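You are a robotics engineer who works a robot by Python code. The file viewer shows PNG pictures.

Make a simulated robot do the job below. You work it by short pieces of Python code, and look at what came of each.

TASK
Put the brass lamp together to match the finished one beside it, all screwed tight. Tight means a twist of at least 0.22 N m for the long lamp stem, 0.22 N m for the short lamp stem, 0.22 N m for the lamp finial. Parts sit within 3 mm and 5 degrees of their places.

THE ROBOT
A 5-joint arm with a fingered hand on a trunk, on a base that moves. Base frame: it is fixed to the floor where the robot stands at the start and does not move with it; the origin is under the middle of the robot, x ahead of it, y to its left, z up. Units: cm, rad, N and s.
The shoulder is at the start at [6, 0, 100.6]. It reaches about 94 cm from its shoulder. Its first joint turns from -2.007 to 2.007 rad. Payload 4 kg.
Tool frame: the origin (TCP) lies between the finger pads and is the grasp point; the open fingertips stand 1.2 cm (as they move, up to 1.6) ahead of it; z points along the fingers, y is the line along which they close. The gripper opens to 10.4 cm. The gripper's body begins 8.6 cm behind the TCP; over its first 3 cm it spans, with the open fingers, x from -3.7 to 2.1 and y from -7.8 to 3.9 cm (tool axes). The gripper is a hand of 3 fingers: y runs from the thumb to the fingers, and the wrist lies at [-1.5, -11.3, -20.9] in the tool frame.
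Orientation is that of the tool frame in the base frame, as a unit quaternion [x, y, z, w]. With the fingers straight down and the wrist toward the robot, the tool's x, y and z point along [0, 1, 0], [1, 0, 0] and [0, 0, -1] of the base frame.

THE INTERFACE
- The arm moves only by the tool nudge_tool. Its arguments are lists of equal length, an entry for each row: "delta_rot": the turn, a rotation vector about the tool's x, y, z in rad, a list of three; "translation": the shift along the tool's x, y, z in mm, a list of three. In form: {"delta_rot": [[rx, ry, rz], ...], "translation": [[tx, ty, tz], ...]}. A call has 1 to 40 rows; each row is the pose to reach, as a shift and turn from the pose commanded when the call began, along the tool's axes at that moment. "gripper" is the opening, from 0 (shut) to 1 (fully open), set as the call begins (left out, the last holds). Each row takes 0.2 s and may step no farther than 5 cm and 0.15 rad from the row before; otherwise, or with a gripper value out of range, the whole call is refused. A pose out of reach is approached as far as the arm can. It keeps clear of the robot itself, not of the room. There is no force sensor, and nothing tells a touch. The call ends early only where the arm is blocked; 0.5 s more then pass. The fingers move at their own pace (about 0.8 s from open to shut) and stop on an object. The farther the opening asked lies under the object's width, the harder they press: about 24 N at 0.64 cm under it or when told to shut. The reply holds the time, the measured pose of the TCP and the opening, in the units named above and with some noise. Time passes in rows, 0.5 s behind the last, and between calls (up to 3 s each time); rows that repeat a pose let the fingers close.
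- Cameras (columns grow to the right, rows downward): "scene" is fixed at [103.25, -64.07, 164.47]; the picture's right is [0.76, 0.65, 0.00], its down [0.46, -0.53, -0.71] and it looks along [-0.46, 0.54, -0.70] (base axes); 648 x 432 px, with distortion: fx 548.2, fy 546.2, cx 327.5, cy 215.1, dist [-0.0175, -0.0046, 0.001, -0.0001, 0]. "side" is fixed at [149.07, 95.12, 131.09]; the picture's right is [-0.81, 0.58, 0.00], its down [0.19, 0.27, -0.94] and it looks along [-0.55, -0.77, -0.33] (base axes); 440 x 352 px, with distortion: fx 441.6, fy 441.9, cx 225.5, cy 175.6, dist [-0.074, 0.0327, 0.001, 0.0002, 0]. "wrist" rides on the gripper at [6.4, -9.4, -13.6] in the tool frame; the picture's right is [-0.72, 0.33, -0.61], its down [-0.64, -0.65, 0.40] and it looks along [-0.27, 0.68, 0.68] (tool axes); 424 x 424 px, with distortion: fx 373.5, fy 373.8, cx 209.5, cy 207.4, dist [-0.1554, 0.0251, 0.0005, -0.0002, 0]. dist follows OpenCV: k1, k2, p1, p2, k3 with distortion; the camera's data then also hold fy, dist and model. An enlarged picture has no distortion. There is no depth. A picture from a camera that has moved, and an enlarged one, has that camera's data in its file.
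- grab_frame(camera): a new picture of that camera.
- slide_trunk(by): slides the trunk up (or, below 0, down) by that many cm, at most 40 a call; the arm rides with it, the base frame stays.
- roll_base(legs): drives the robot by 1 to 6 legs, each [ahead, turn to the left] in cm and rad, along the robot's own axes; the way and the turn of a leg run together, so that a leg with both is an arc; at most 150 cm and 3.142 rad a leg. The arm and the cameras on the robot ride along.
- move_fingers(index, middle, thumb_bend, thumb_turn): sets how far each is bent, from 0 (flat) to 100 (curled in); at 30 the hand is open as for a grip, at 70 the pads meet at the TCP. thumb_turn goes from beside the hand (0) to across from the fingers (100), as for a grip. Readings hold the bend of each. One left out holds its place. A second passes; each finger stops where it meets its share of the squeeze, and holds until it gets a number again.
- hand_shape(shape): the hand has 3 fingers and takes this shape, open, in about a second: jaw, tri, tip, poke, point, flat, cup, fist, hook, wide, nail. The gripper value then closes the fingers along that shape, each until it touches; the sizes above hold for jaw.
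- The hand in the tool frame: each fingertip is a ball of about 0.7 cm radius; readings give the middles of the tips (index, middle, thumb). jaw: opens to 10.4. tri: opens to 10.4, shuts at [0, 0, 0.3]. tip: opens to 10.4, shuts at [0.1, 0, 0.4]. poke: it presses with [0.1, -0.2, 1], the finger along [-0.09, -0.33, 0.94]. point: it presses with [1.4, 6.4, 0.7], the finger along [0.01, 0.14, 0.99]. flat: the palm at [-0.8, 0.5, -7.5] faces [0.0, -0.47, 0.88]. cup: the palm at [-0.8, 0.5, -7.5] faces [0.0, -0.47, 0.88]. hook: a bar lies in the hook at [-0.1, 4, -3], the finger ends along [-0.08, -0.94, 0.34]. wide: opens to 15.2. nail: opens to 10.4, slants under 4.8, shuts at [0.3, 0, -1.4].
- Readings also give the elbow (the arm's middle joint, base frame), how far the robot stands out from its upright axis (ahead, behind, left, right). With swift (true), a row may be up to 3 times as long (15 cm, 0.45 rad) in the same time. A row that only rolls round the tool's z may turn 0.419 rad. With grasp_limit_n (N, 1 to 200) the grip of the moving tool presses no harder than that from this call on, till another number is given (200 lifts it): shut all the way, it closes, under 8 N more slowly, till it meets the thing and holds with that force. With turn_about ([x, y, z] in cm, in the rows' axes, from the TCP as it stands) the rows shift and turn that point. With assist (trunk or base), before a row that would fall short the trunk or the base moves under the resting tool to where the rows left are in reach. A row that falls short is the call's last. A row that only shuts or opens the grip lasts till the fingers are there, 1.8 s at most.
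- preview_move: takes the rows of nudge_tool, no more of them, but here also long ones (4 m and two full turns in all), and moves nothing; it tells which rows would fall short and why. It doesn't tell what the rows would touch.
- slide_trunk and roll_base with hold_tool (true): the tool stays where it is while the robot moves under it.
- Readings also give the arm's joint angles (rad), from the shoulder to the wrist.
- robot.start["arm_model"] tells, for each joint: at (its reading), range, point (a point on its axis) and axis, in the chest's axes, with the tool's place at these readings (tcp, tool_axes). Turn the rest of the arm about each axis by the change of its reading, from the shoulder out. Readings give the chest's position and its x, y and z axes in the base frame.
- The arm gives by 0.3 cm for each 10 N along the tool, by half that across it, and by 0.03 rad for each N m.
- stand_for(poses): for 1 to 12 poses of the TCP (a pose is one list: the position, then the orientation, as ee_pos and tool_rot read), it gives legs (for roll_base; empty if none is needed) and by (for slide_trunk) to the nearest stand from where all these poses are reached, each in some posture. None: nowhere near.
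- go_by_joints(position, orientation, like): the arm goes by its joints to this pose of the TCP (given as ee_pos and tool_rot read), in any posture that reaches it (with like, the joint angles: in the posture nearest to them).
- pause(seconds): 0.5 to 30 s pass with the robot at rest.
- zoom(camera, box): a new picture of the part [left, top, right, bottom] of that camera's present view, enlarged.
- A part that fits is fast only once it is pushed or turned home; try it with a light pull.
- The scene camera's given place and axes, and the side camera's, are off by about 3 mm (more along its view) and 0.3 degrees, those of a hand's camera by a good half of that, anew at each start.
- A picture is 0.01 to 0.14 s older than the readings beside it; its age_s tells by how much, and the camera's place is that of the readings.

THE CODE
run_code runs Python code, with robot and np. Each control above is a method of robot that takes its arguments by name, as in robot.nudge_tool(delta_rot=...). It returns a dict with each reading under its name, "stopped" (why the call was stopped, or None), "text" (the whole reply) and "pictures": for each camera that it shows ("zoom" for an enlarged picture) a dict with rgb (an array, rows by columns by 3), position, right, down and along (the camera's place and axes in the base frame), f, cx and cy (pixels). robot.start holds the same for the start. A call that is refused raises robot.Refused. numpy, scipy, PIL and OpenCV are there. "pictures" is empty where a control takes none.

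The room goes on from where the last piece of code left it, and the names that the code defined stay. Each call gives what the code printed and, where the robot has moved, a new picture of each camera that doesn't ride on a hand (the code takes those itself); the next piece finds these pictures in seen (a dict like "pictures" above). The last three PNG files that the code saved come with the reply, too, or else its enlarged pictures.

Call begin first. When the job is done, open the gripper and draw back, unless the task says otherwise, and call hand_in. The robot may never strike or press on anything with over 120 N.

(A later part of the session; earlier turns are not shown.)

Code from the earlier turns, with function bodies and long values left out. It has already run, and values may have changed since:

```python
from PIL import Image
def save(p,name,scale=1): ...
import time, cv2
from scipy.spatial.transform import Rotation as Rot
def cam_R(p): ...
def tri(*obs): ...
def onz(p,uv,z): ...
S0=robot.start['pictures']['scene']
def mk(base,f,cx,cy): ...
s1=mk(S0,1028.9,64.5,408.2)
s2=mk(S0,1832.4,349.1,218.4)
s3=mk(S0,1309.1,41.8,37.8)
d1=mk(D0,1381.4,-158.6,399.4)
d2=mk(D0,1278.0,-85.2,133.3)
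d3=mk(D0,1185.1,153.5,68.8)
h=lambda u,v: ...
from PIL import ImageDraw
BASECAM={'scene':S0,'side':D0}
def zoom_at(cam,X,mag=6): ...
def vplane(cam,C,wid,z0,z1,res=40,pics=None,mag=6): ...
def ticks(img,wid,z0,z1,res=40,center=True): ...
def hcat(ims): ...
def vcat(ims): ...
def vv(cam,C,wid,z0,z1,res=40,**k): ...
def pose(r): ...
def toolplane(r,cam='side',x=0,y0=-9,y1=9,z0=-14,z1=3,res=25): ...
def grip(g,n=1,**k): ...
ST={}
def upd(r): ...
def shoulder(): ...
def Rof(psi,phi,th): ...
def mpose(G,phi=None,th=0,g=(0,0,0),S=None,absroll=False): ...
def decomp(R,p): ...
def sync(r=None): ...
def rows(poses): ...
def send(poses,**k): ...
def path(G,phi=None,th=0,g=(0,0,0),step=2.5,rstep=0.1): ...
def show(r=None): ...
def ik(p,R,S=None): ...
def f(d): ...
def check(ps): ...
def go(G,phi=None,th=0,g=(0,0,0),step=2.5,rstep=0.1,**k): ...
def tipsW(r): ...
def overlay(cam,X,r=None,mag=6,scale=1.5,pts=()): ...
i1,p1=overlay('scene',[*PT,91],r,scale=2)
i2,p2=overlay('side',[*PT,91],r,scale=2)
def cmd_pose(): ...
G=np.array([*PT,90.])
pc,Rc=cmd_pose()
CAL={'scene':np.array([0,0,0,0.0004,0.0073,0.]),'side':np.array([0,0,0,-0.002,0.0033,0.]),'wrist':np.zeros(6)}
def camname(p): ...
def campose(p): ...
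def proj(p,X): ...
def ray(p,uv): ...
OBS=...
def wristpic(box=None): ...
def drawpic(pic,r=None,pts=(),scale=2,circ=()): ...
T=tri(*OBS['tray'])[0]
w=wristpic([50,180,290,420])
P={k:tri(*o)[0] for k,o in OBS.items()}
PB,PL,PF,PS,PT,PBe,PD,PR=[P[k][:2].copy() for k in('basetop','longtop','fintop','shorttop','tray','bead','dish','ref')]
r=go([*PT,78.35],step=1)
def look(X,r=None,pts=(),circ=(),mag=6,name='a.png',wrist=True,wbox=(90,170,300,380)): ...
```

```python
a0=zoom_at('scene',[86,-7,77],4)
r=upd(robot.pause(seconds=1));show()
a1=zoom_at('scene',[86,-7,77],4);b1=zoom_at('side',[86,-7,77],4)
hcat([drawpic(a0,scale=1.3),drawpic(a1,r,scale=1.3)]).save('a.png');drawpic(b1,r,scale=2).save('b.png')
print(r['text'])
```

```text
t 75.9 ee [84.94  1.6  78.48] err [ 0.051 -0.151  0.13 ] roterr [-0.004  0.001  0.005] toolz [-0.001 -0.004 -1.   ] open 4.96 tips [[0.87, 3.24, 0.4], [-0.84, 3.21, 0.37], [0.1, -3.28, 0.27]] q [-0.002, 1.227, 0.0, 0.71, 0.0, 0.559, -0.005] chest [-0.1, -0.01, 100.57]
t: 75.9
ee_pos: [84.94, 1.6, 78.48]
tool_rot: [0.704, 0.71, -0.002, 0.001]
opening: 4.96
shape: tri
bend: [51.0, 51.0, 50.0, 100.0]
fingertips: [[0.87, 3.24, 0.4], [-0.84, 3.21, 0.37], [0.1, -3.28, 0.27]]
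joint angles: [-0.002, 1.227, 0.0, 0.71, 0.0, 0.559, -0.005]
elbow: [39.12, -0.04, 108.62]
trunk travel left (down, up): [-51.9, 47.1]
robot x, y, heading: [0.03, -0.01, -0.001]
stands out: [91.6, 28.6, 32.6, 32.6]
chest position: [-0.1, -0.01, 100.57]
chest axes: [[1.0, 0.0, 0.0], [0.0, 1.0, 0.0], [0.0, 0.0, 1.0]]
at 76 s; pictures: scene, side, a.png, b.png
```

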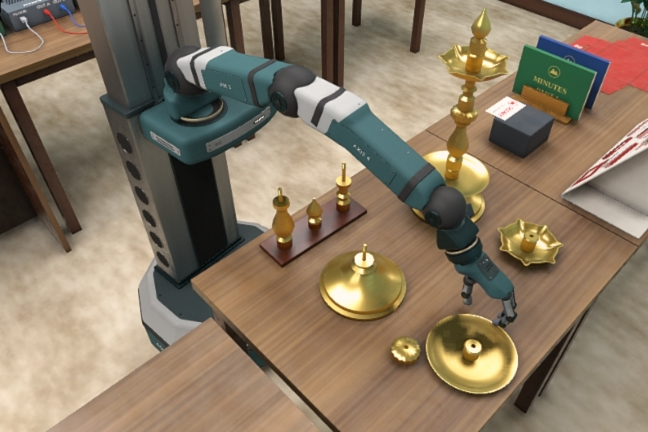

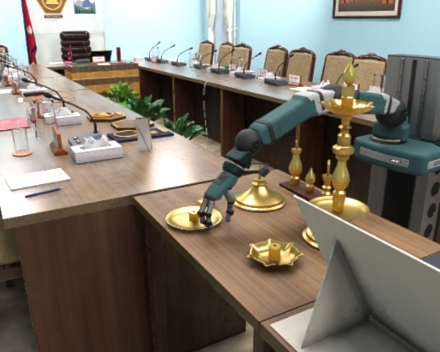

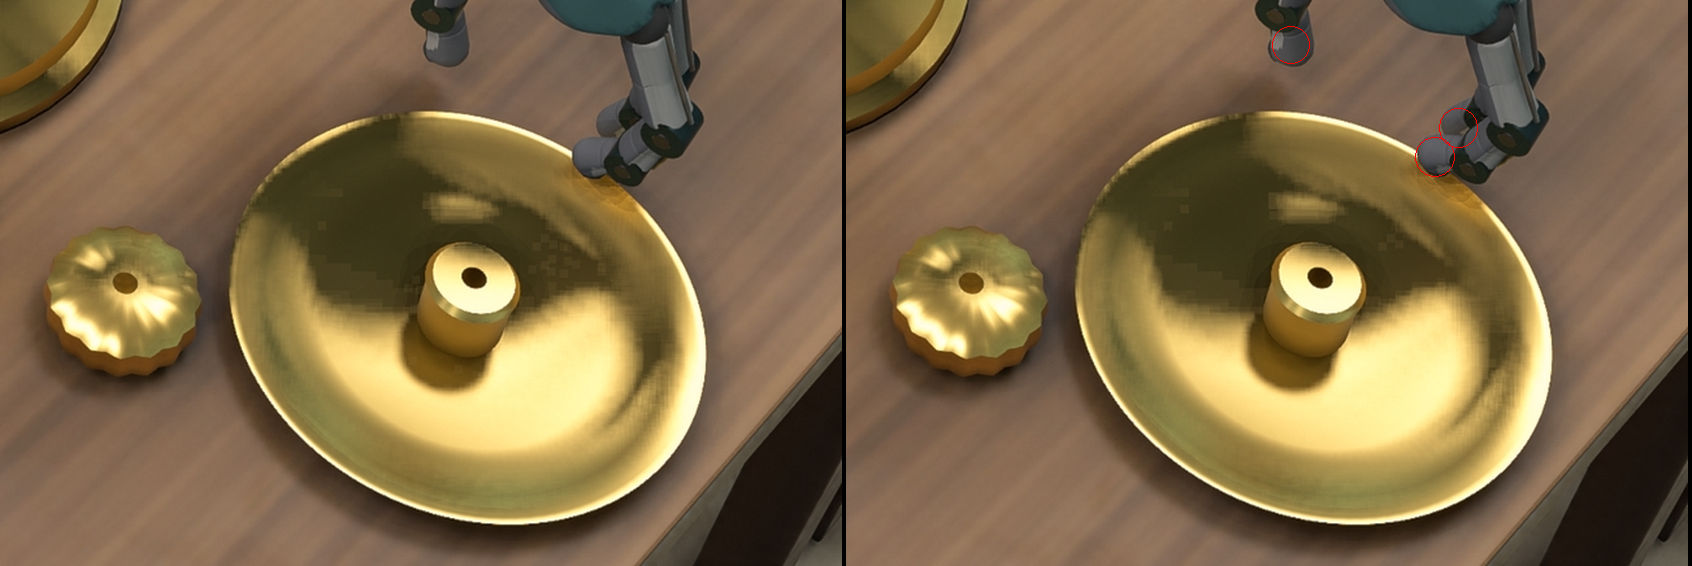

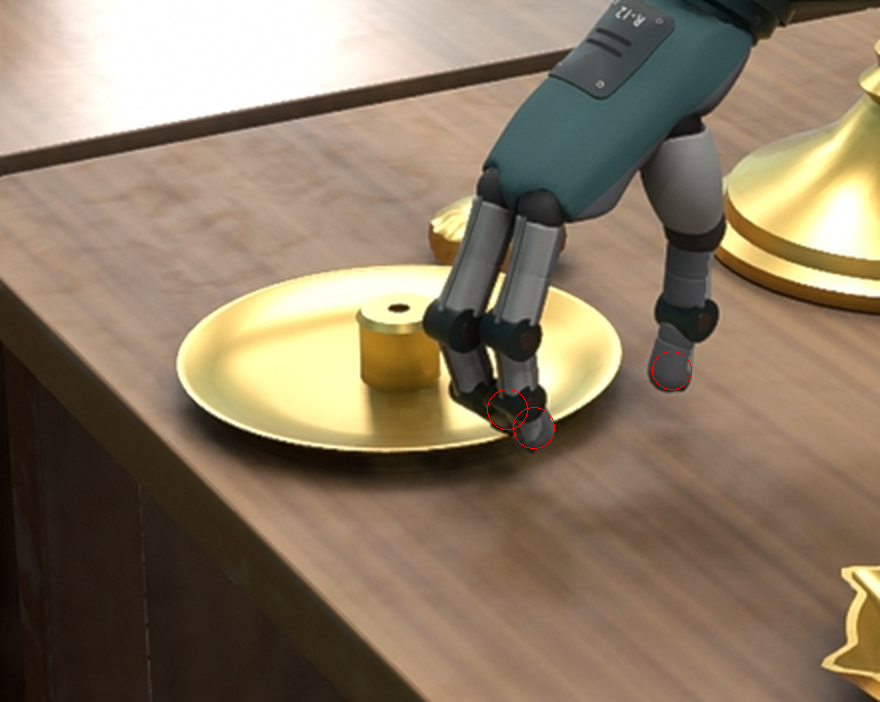

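```python
go([*PT,80],step=0.4);r=go([*PT,86],step=1);show()
L=look([88.5,-7,78],None,wrist=False)
for k in L: print(k,L[k]['f'],L[k]['cx'],L[k]['cy'])
```

```text
t 78.9 ee [84.93  1.78 85.98] err [ 0.041  0.029 -0.02 ] roterr [-0.004  0.001  0.005] toolz [-0.001 -0.004 -1.   ] open 4.96 tips [[0.87, 3.24, 0.4], [-0.9, 3.23, 0.41], [0.1, -3.28, 0.27]] q [-0.003, 1.122, 0.0, 0.691, 0.0, 0.681, -0.003] chest [-0.08, -0.01, 100.57]
scene 3267.2 -562.6 -600.4
side 2629.6 421.0 -63.2
at 79 s; pictures: scene, side, a.png
```

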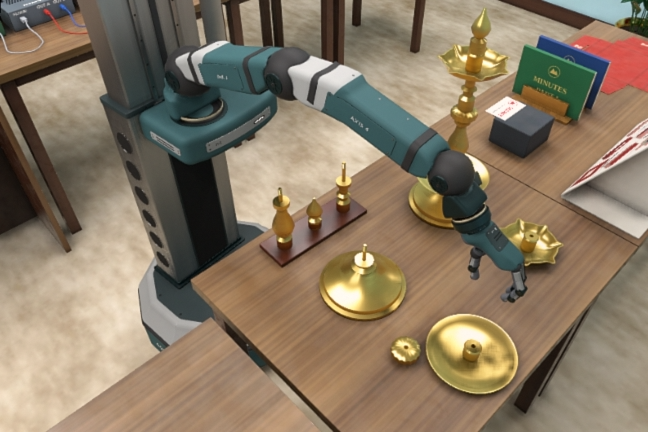

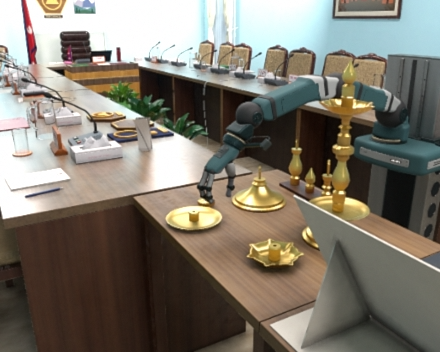

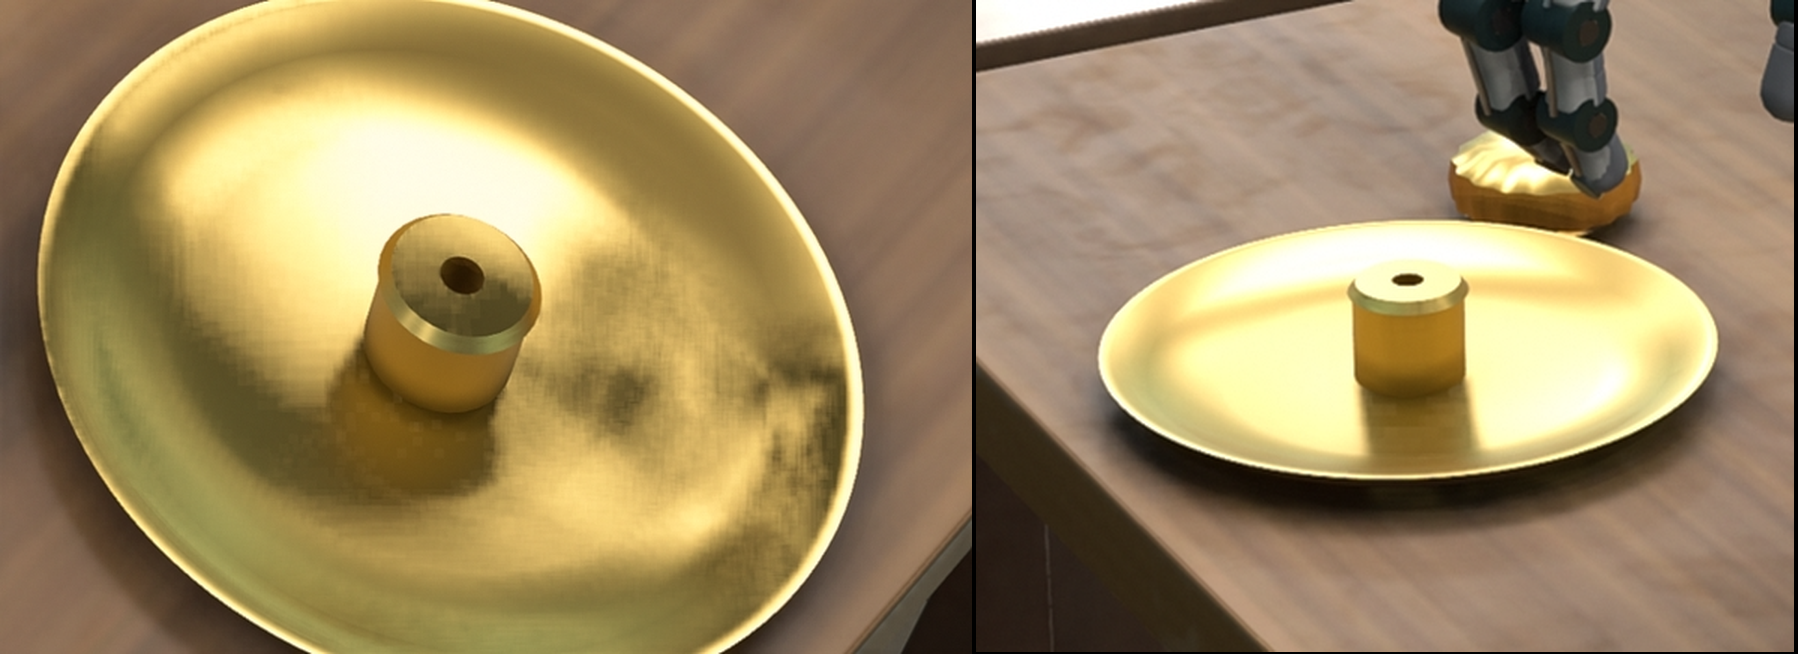

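```python
def lk(L,s=None,d=None,w=None):
    o=[]
    if s is not None:o.append((L['scene'],((s[0]+.5)/1.5-.5,(s[1]+.5)/1.5-.5)))
    if d is not None:o.append((L['side'],((d[0]-976+.5)/1.86-.5,(d[1]+.5)/1.86-.5)))
    if w is not None:o.append((L['wrist'],((w[0]+.5)/2-.5,(w[1]+.5)/2-.5)))
    return o
T,e=tri(*lk(L,(461.5,275),(1407.5,279.5)));print(T,e);P['tray']=T;PT=T[:2].copy()
go([78,-3,90]);
r=upd(robot.roll_base(legs=[[6,0]]));print(r['text'])
def resync():
    upd(robot.pause(seconds=0.5));pc,Rc=cmd_pose();ST['p'],ST['R']=pc,Rc
    print('resync',pc,np.array(ST['r']['ee_pos'])-pc,np.round(decomp(Rc,pc),4))
resync()
r=go([*PT,86],step=1.5);show()
L=look([*PT,82],r,[P['tray']],wbox=(50,180,290,420))
```

```text
[87.767 -7.04  79.136] [0.019, 0.019]
t: 81.4
ee_pos: [84.03, -2.96, 89.93]
tool_rot: [0.728, 0.686, -0.001, 0.0]
opening: 4.96
shape: tri
bend: [51.0, 51.0, 50.0, 100.0]
fingertips: [[0.87, 3.24, 0.4], [-0.9, 3.23, 0.41], [0.1, -3.28, 0.27]]
joint angles: [0.063, 0.794, 0.0, 1.194, 0.0, 0.508, -0.002]
elbow: [38.66, -1.7, 121.66]
trunk travel left (down, up): [-51.9, 47.1]
robot x, y, heading: [5.84, 0.08, 0.003]
stands out: [84.7, 28.6, 32.6, 32.6]
chest position: [6.05, -0.02, 100.55]
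chest axes: [[1.0, -0.0001, -0.0006], [0.0001, 1.0, -0.0001], [0.0006, 0.0001, 1.0]]
resync [84.003 -3.025 89.892] [-0.023  0.035 -0.032] [-0.063  0.647 -0.003  0.   ]
t 83.3 ee [87.8  -6.95 86.06] err [0.033 0.09  0.06 ] roterr [ 0.     0.    -0.001] toolz [ 0.  0. -1.] open 4.96 tips [[0.87, 3.24, 0.4], [-0.9, 3.23, 0.41], [0.1, -3.28, 0.27]] q [0.112, 0.99, 0.0, 0.944, 0.0, 0.562, 0.0] chest [5.95, 0.04, 100.46]
at 83 s; pictures: scene, side, a.png, w.png
```

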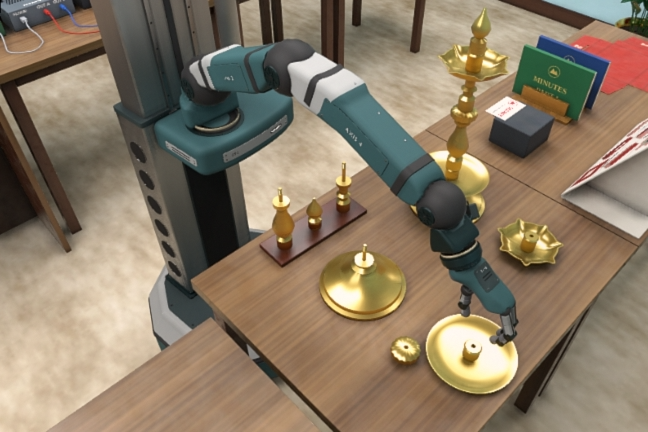

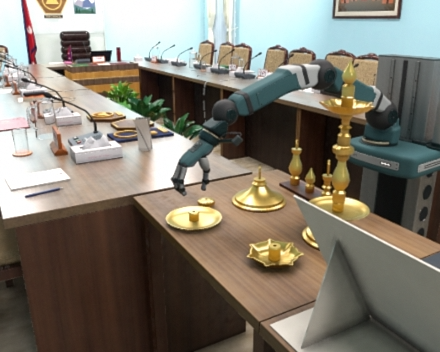

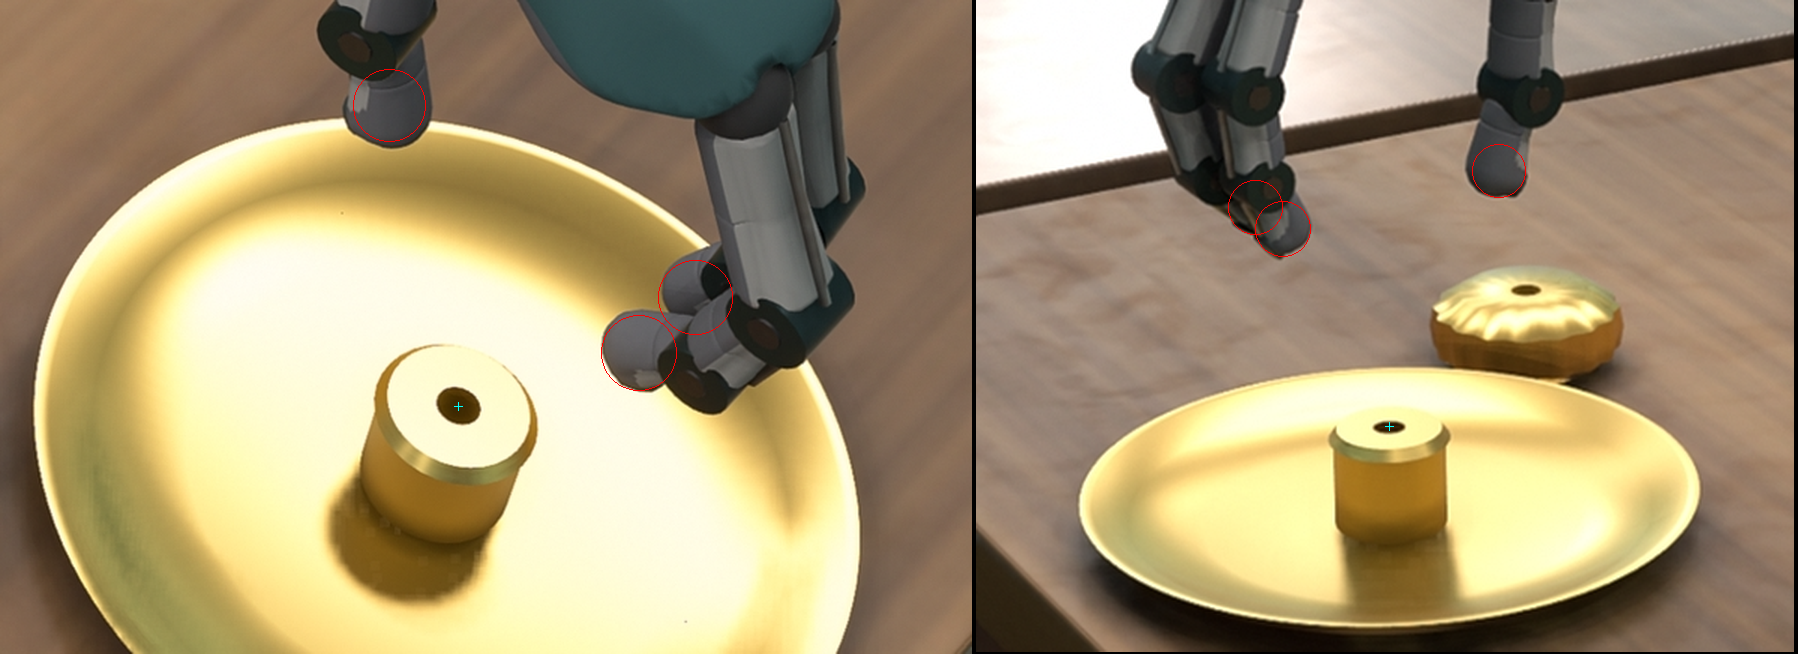

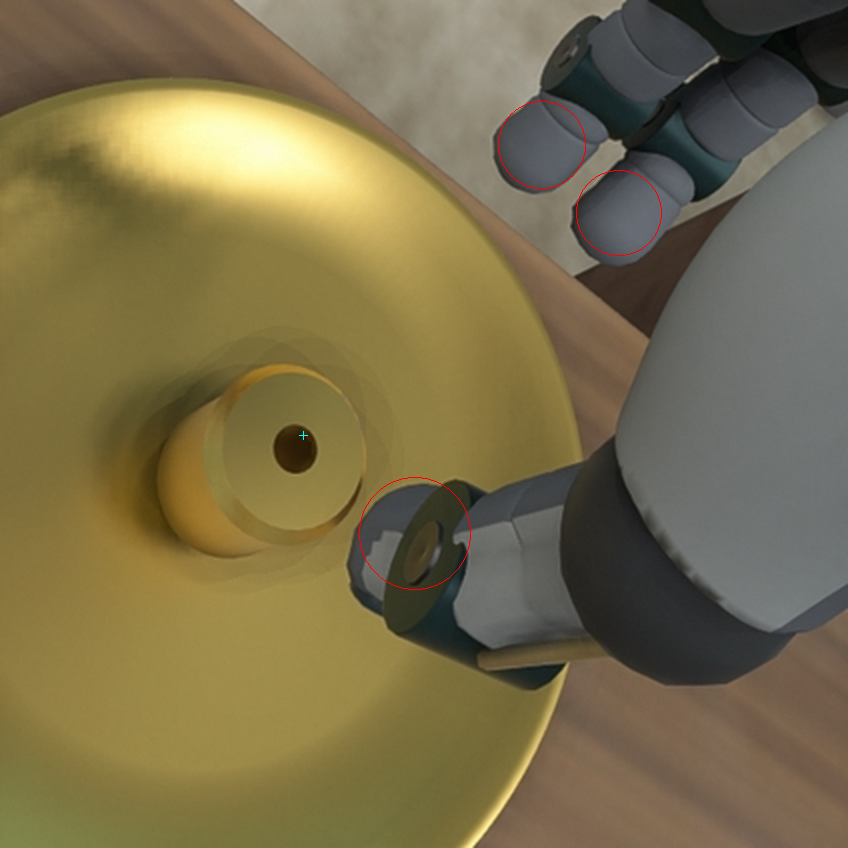

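```python
ims=[]
ref=None
for z in [83.5,81.5,80,79,78.3]:
    r=go([*PT,z],step=0.6)
    pc=zoom_at('scene',[*PT,79],4);ims.append(drawpic(pc,r,[P['tray']],0.9))
    # watch the tray's near rim
    u,v=proj(pc,[PT[0]+2,PT[1]-7.6,77.3])[0].astype(int)
    patch=cv2.cvtColor(pc['rgb'],cv2.COLOR_RGB2GRAY)[max(v-25,0):v+25,u-40:u+40].astype(float)
    if ref is None: ref=patch
    c=np.corrcoef(ref.ravel(),patch.ravel())[0,1];print(z,c)
    if c<0.7: break
show()
vcat([hcat(ims[:3]),hcat(ims[3:])] if len(ims)>3 else [hcat(ims)]).save('b.png')
L=look([*PT,79],r,[P['tray']])
```

```text
83.5 1.0
81.5 0.9333881946128268
80 0.8869455686039897
79 0.8900733293557772
78.3 0.9050196107302931
t 88.4 ee [87.58 -7.09 78.33] err [-0.187 -0.05   0.03 ] roterr [ 0.     0.003 -0.   ] toolz [-0.003  0.    -1.   ] open 4.96 tips [[0.87, 3.24, 0.4], [-0.9, 3.23, 0.41], [0.1, -3.28, 0.27]] q [0.113, 1.093, 0.0, 0.977, 0.0, 0.428, -0.002] chest [5.97, 0.02, 100.46]
at 88 s; pictures: scene, side, b.png, a.png, w.png
```

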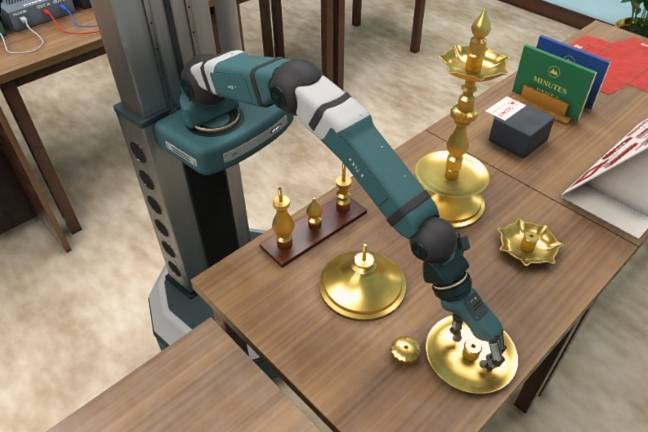

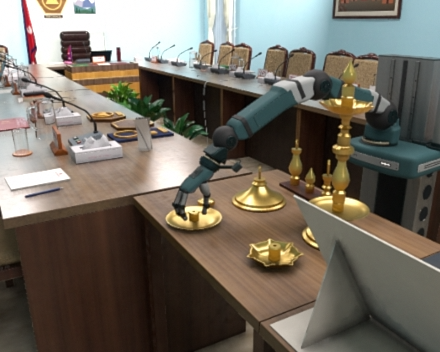

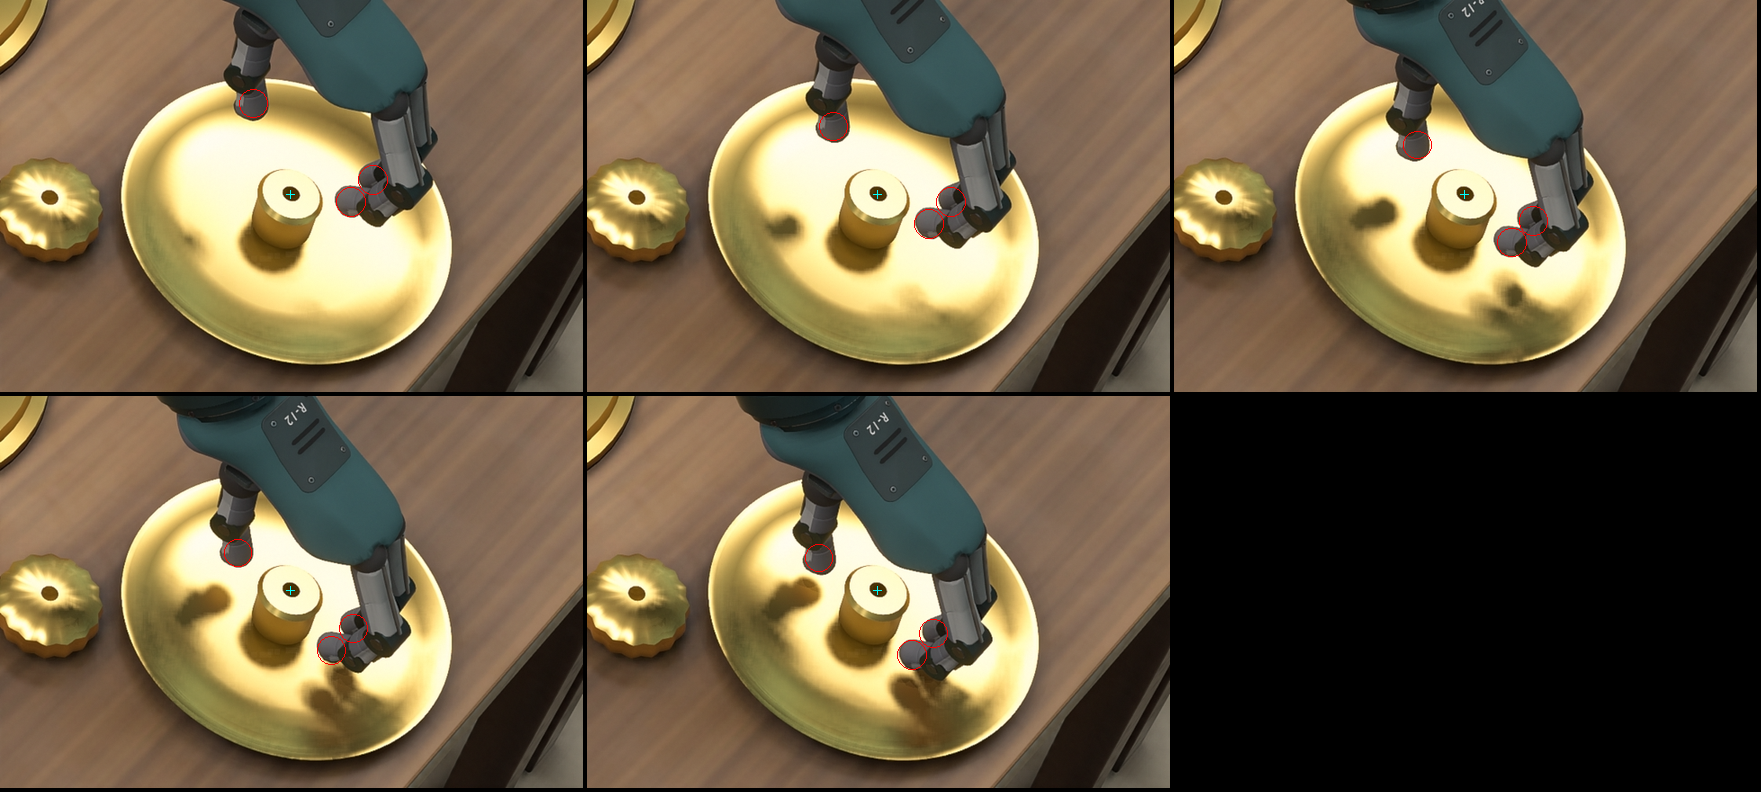

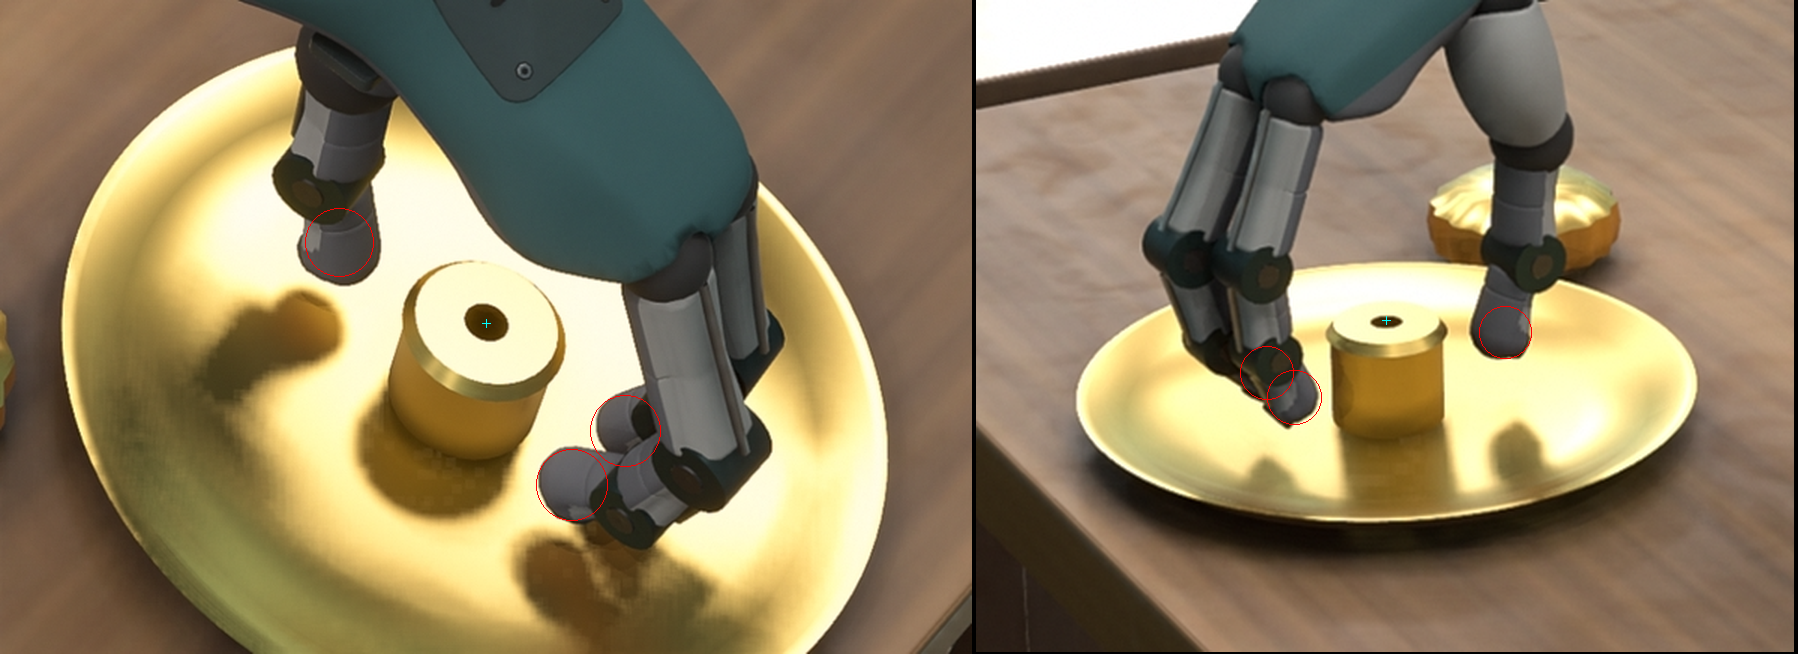

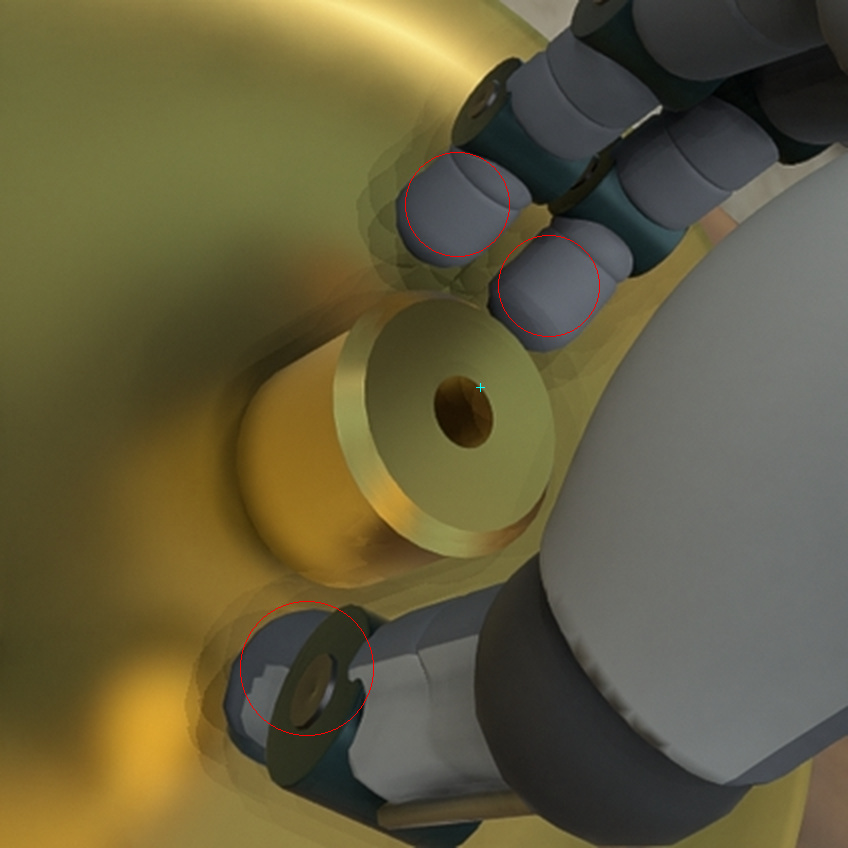

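```python
def grip(g,n=1,**k):
    return upd(robot.nudge_tool(delta_rot=[[0,0,0]]*n,translation=[[0,0,0]]*n,gripper=float(g),**k))
r=grip(0.34,2,grasp_limit_n=6);show()
r=grip(0,4,grasp_limit_n=6);show()
r=grip(0,3,grasp_limit_n=20);show()
r=go([*PT,81.3],step=0.5);show()
L=look([*PT,81],r,[P['tray']+[0,0,3]])
```

```text
t 89.9 ee [87.58 -7.09 78.35] err [-0.187 -0.05   0.05 ] roterr [ 0.     0.003 -0.   ] toolz [-0.003  0.    -1.   ] open 3.5 tips [[0.95, 2.48, 0.39], [-0.84, 2.5, 0.41], [-0.06, -2.5, 0.2]] q [0.113, 1.093, 0.0, 0.977, 0.0, 0.428, -0.002] chest [5.97, 0.02, 100.46]
t 91.2 ee [87.54 -7.08 78.33] err [-0.227 -0.04   0.03 ] roterr [-0.003  0.003 -0.   ] toolz [-0.003 -0.003 -1.   ] open 2.33 tips [[0.94, 1.89, 0.37], [-0.89, 1.75, 0.45], [-0.03, -1.98, 0.28]] q [0.113, 1.091, 0.0, 0.979, 0.0, 0.428, -0.002] chest [5.96, 0.02, 100.46]
t 92.0 ee [87.57 -7.05 78.32] err [-0.197 -0.01   0.02 ] roterr [-0.003  0.003 -0.   ] toolz [-0.003 -0.003 -1.   ] open 2.15 tips [[0.82, 1.83, 0.42], [-1.01, 1.71, 0.35], [0.02, -1.78, 0.27]] q [0.113, 1.091, 0.0, 0.979, 0.0, 0.426, -0.002] chest [5.97, 0.02, 100.46]
t 93.7 ee [87.85 -6.95 81.3 ] err [0.083 0.09  0.   ] roterr [0.    0.003 0.003] toolz [-0.003  0.    -1.   ] open 2.05 tips [[0.85, 1.77, 0.42], [-1.0, 1.69, 0.45], [0.02, -1.78, 0.27]] q [0.112, 1.051, 0.0, 0.967, 0.0, 0.48, 0.0] chest [5.9, 0.06, 100.59]
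at 94 s; pictures: scene, side, a.png, w.png
```

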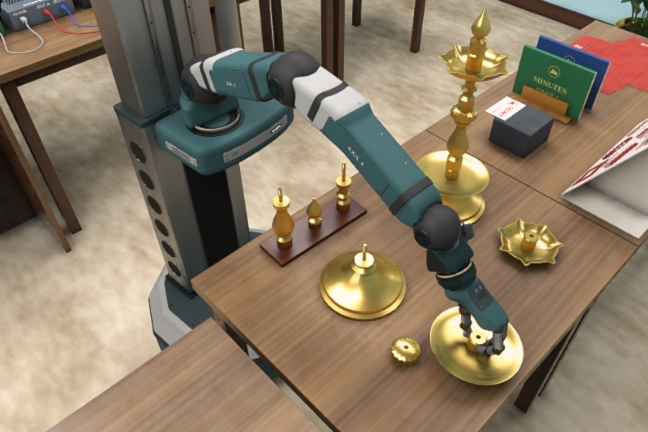

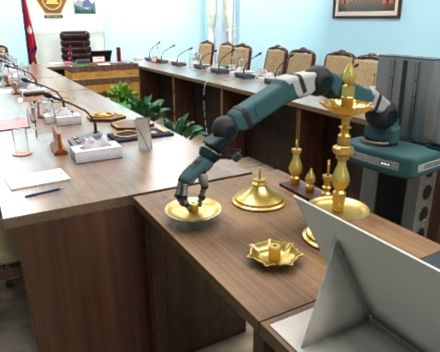

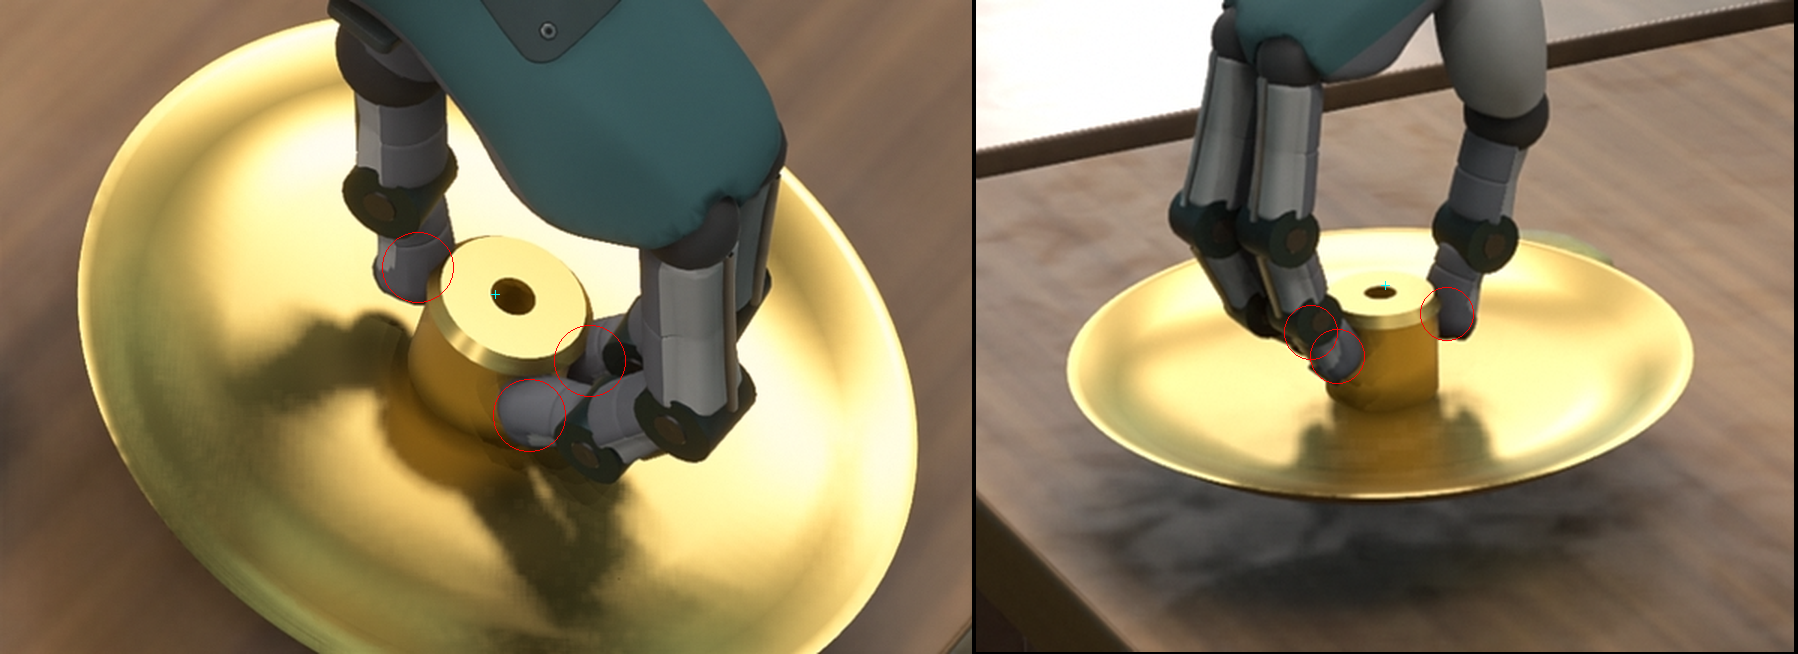

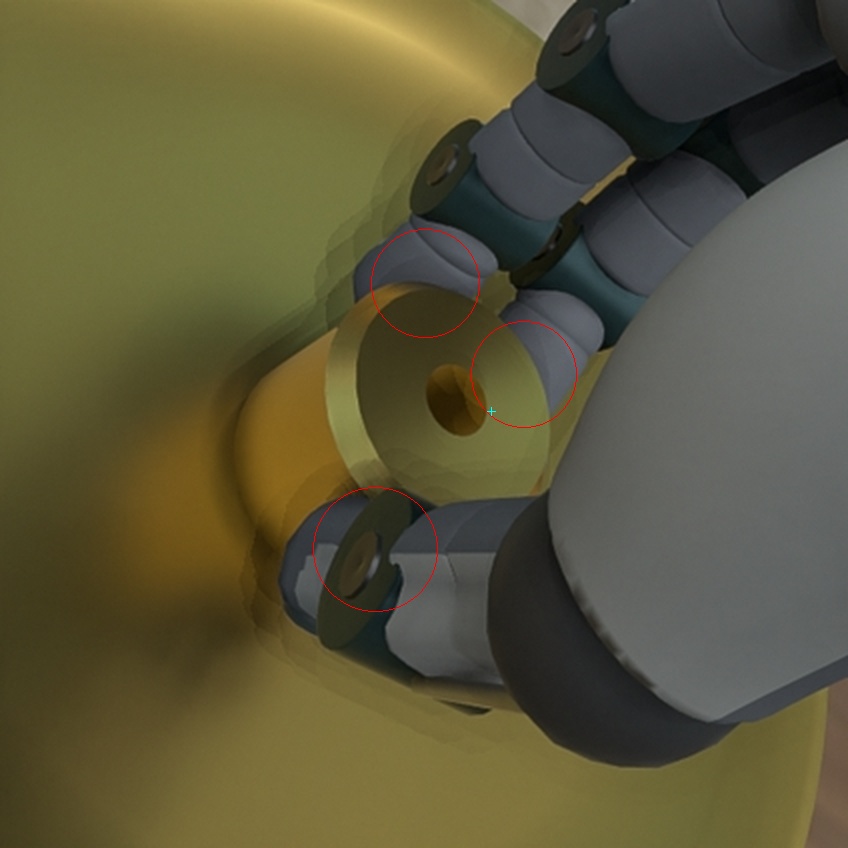

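```python
from scipy.ndimage import map_coordinates, gaussian_filter1d
from scipy.optimize import least_squares
def samp(pic,uv):
    im=pic['rgb'].astype(np.float32);uv=uv.astype(np.float32)
    return cv2.remap(im,uv[...,0],uv[...,1],cv2.INTER_CUBIC,borderMode=cv2.BORDER_REPLICATE)
def latdir(pic,C):
    o,_=campose(pic);d=np.array(C[:2])-o[:2];d/=np.linalg.norm(d);return np.array([d[1],-d[0],0])
def cyl_edges(pic,C,z0,z1,rad,win=0.25):
    lat=latdir(pic,C);us=np.arange(-rad-win-.1,rad+win+.1,0.01);zs=np.linspace(z0,z1,25)
    U,Z=np.meshgrid(us,zs);Pp=np.array([C[0],C[1],0])+U[...,None]*lat+Z[...,None]*np.array([0,0,1.])
    im=samp(pic,proj(pic,Pp.reshape(-1,3)).reshape(U.shape+(2,)))
    g=np.linalg.norm(gaussian_filter1d(im,2,axis=1,order=1),axis=2).mean(0)
    out=[]
    for s in(-1,1):
        m=np.abs(us-s*rad)<win;i=np.argmax(np.where(m,g,0));a,b,c=g[i-1:i+2];out.append((us[i]+0.01*0.5*(a-c)/(a-2*b+c),b))
    return (out[0][0]+out[1][0])/2,(out[1][0]-out[0][0])/2,lat,(round(out[0][1],1),round(out[1][1],1))
def cyl_xy(L,C,z0,z1,rad,win=0.25,verbose=True,zs=None):
    A=[];b=[];inf=[]
    for cam in('scene','side'):
        a0,a1=(zs if (zs and cam=='scene') else (z0,z1))
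        c,rr,lat,q=cyl_edges(L[cam],C,a0,a1,rad,win);A.append(lat[:2]);b.append(c);inf.append((round(c,3),round(rr,3),[float(x) for x in q]))
    xy=np.array(C[:2])+np.linalg.solve(np.array(A),np.array(b))
    if verbose: print('cyl',xy,[(float(a),float(b),c) for a,b,c in inf])
    return xy
def basis(n):
    n=n/np.linalg.norm(n);e1=np.cross([0,1,0],n);e1/=np.linalg.norm(e1);return e1,np.cross(n,e1),n
def circ_pts(C,t,rad,ang):
    e1,e2,n=basis(np.array([t[0],t[1],1.]));return np.array(C)+rad*(np.cos(ang)[:,None]*e1+np.sin(ang)[:,None]*e2)
def fit_circle(pics,C,t,rad,wins=(20,8,4),fix_t=False,fix_r=False,sign=0,N=120,mask=None):
    x=np.array([*C,*t,rad],float);ang=np.linspace(0,2*np.pi,N,endpoint=False)
    for win in wins:
        obs=[]
        for pic in pics:
            uv=proj(pic,circ_pts(x[:3],x[3:5],x[5],ang));tg=np.roll(uv,-1,0)-np.roll(uv,1,0);nr=np.stack([tg[:,1],-tg[:,0]],1);nr/=np.linalg.norm(nr,axis=1)[:,None]
            if np.mean(np.sum(nr*(uv-uv.mean(0)),1))<0:nr=-nr
            s=np.arange(-win-2,win+2.01,0.25);Q=uv[:,None]+s[None,:,None]*nr[:,None]
            im=samp(pic,Q);gr=gaussian_filter1d(im,3,axis=1,order=1)
            g=np.linalg.norm(gr,axis=2) if sign==0 else sign*gr[...,:2].sum(2)
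            g[:,np.abs(s)>win]=0;i=g.argmax(1);H,W=pic['rgb'].shape[:2]
            ok=(uv[:,0]>win)&(uv[:,0]<W-win)&(uv[:,1]>win)&(uv[:,1]<H-win)&(g.max(1)>1.5)
            if mask is not None: ok&=mask(pic,ang)
            obs.append((pic,ok,(uv+s[i][:,None]*nr)[ok],nr[ok]))
        x0=x.copy()
        def res(y):
            o=[np.sum((proj(pic,circ_pts(y[:3],y[3:5],y[5],ang[ok]))-q)*nr,1) for pic,ok,q,nr in obs]
            return np.concatenate(o+[(y[3:5]-x0[3:5])*(1e5 if fix_t else 0),[(y[5]-x0[5])*(1e5 if fix_r else 0)]])
        so=least_squares(res,x,loss='cauchy',f_scale=max(0.5,win/8));x=so.x
    rr=res(x)[:-3];return x,float(np.median(np.abs(rr))),float(np.mean(np.abs(rr)<1))
def two(X,mag=6): return {c:zoom_at(c,X,mag) for c in('scene','side')}
def drawfit(L,circs,name,pts=()):
    ims=[]
    for c,sc in(('scene',1.5),('side',1.86)):
        pp=list(pts);im=drawpic(L[c],None,pp,sc);d=ImageDraw.Draw(im)
        for x in circs:
            for u,v in (proj(L[c],circ_pts(x[:3],x[3:5],x[5],np.linspace(0,2*np.pi,60 if x[5]>1 else 16,endpoint=False)))+.5)*sc-.5: d.rectangle([u-.5,v-.5,u+.5,v+.5],fill=(0,0,255))
        ims.append(im)
    hcat(ims).save(name)
LB=two([*PB,85])
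for z0,z1,zs in[(84.9,86.6,(85.9,87)),(87,88,(87,87.8))]: xy=cyl_xy(LB,PB,z0,z1,0.38,0.15,zs=zs)
xb,m,fr=fit_circle(LB.values(),[*PB,84.2],[0,0],1.88,wins=(8,4),fix_t=True);print('shoulder',xb,m,fr)
drawfit(LB,[xb],'b.png',[P['basetop']])
Lt=two([*PT,80.3],5)
xt,m,fr=fit_circle(Lt.values(),[PT[0]+.25,PT[1],80.3],[0,0],8.1,sign=-1);print('rim',xt,m,fr)
xh,m,fr=fit_circle(Lt.values(),[PT[0]+.3,PT[1]+.1,82.05],[0,0],.42,wins=(8,4,2),sign=1,fix_t=True,N=40);print('hole',xh,m,fr)
drawfit(Lt,[xt,xh],'a.png')
```

```text
cyl [62.846 -7.223] [(-0.009, 0.377, [18.899999618530273, 18.0]), (0.036, 0.385, [10.600000381469727, 12.899999618530273])]
cyl [62.836 -7.148] [(0.027, 0.357, [10.600000381469727, 4.900000095367432]), (0.091, 0.328, [10.199999809265137, 10.800000190734863])]
shoulder [62.812 -7.176 84.1    0.     0.     1.902] 0.19429315295501245 0.8927038626609443
rim [88.001 -6.883 80.279  0.017  0.037  8.185] 0.23364027247392527 0.9444444444444444
hole [88.028 -6.819 82.074  0.     0.     0.421] 0.2078864364650338 1.0
at 94 s; pictures: b.png, a.png
```

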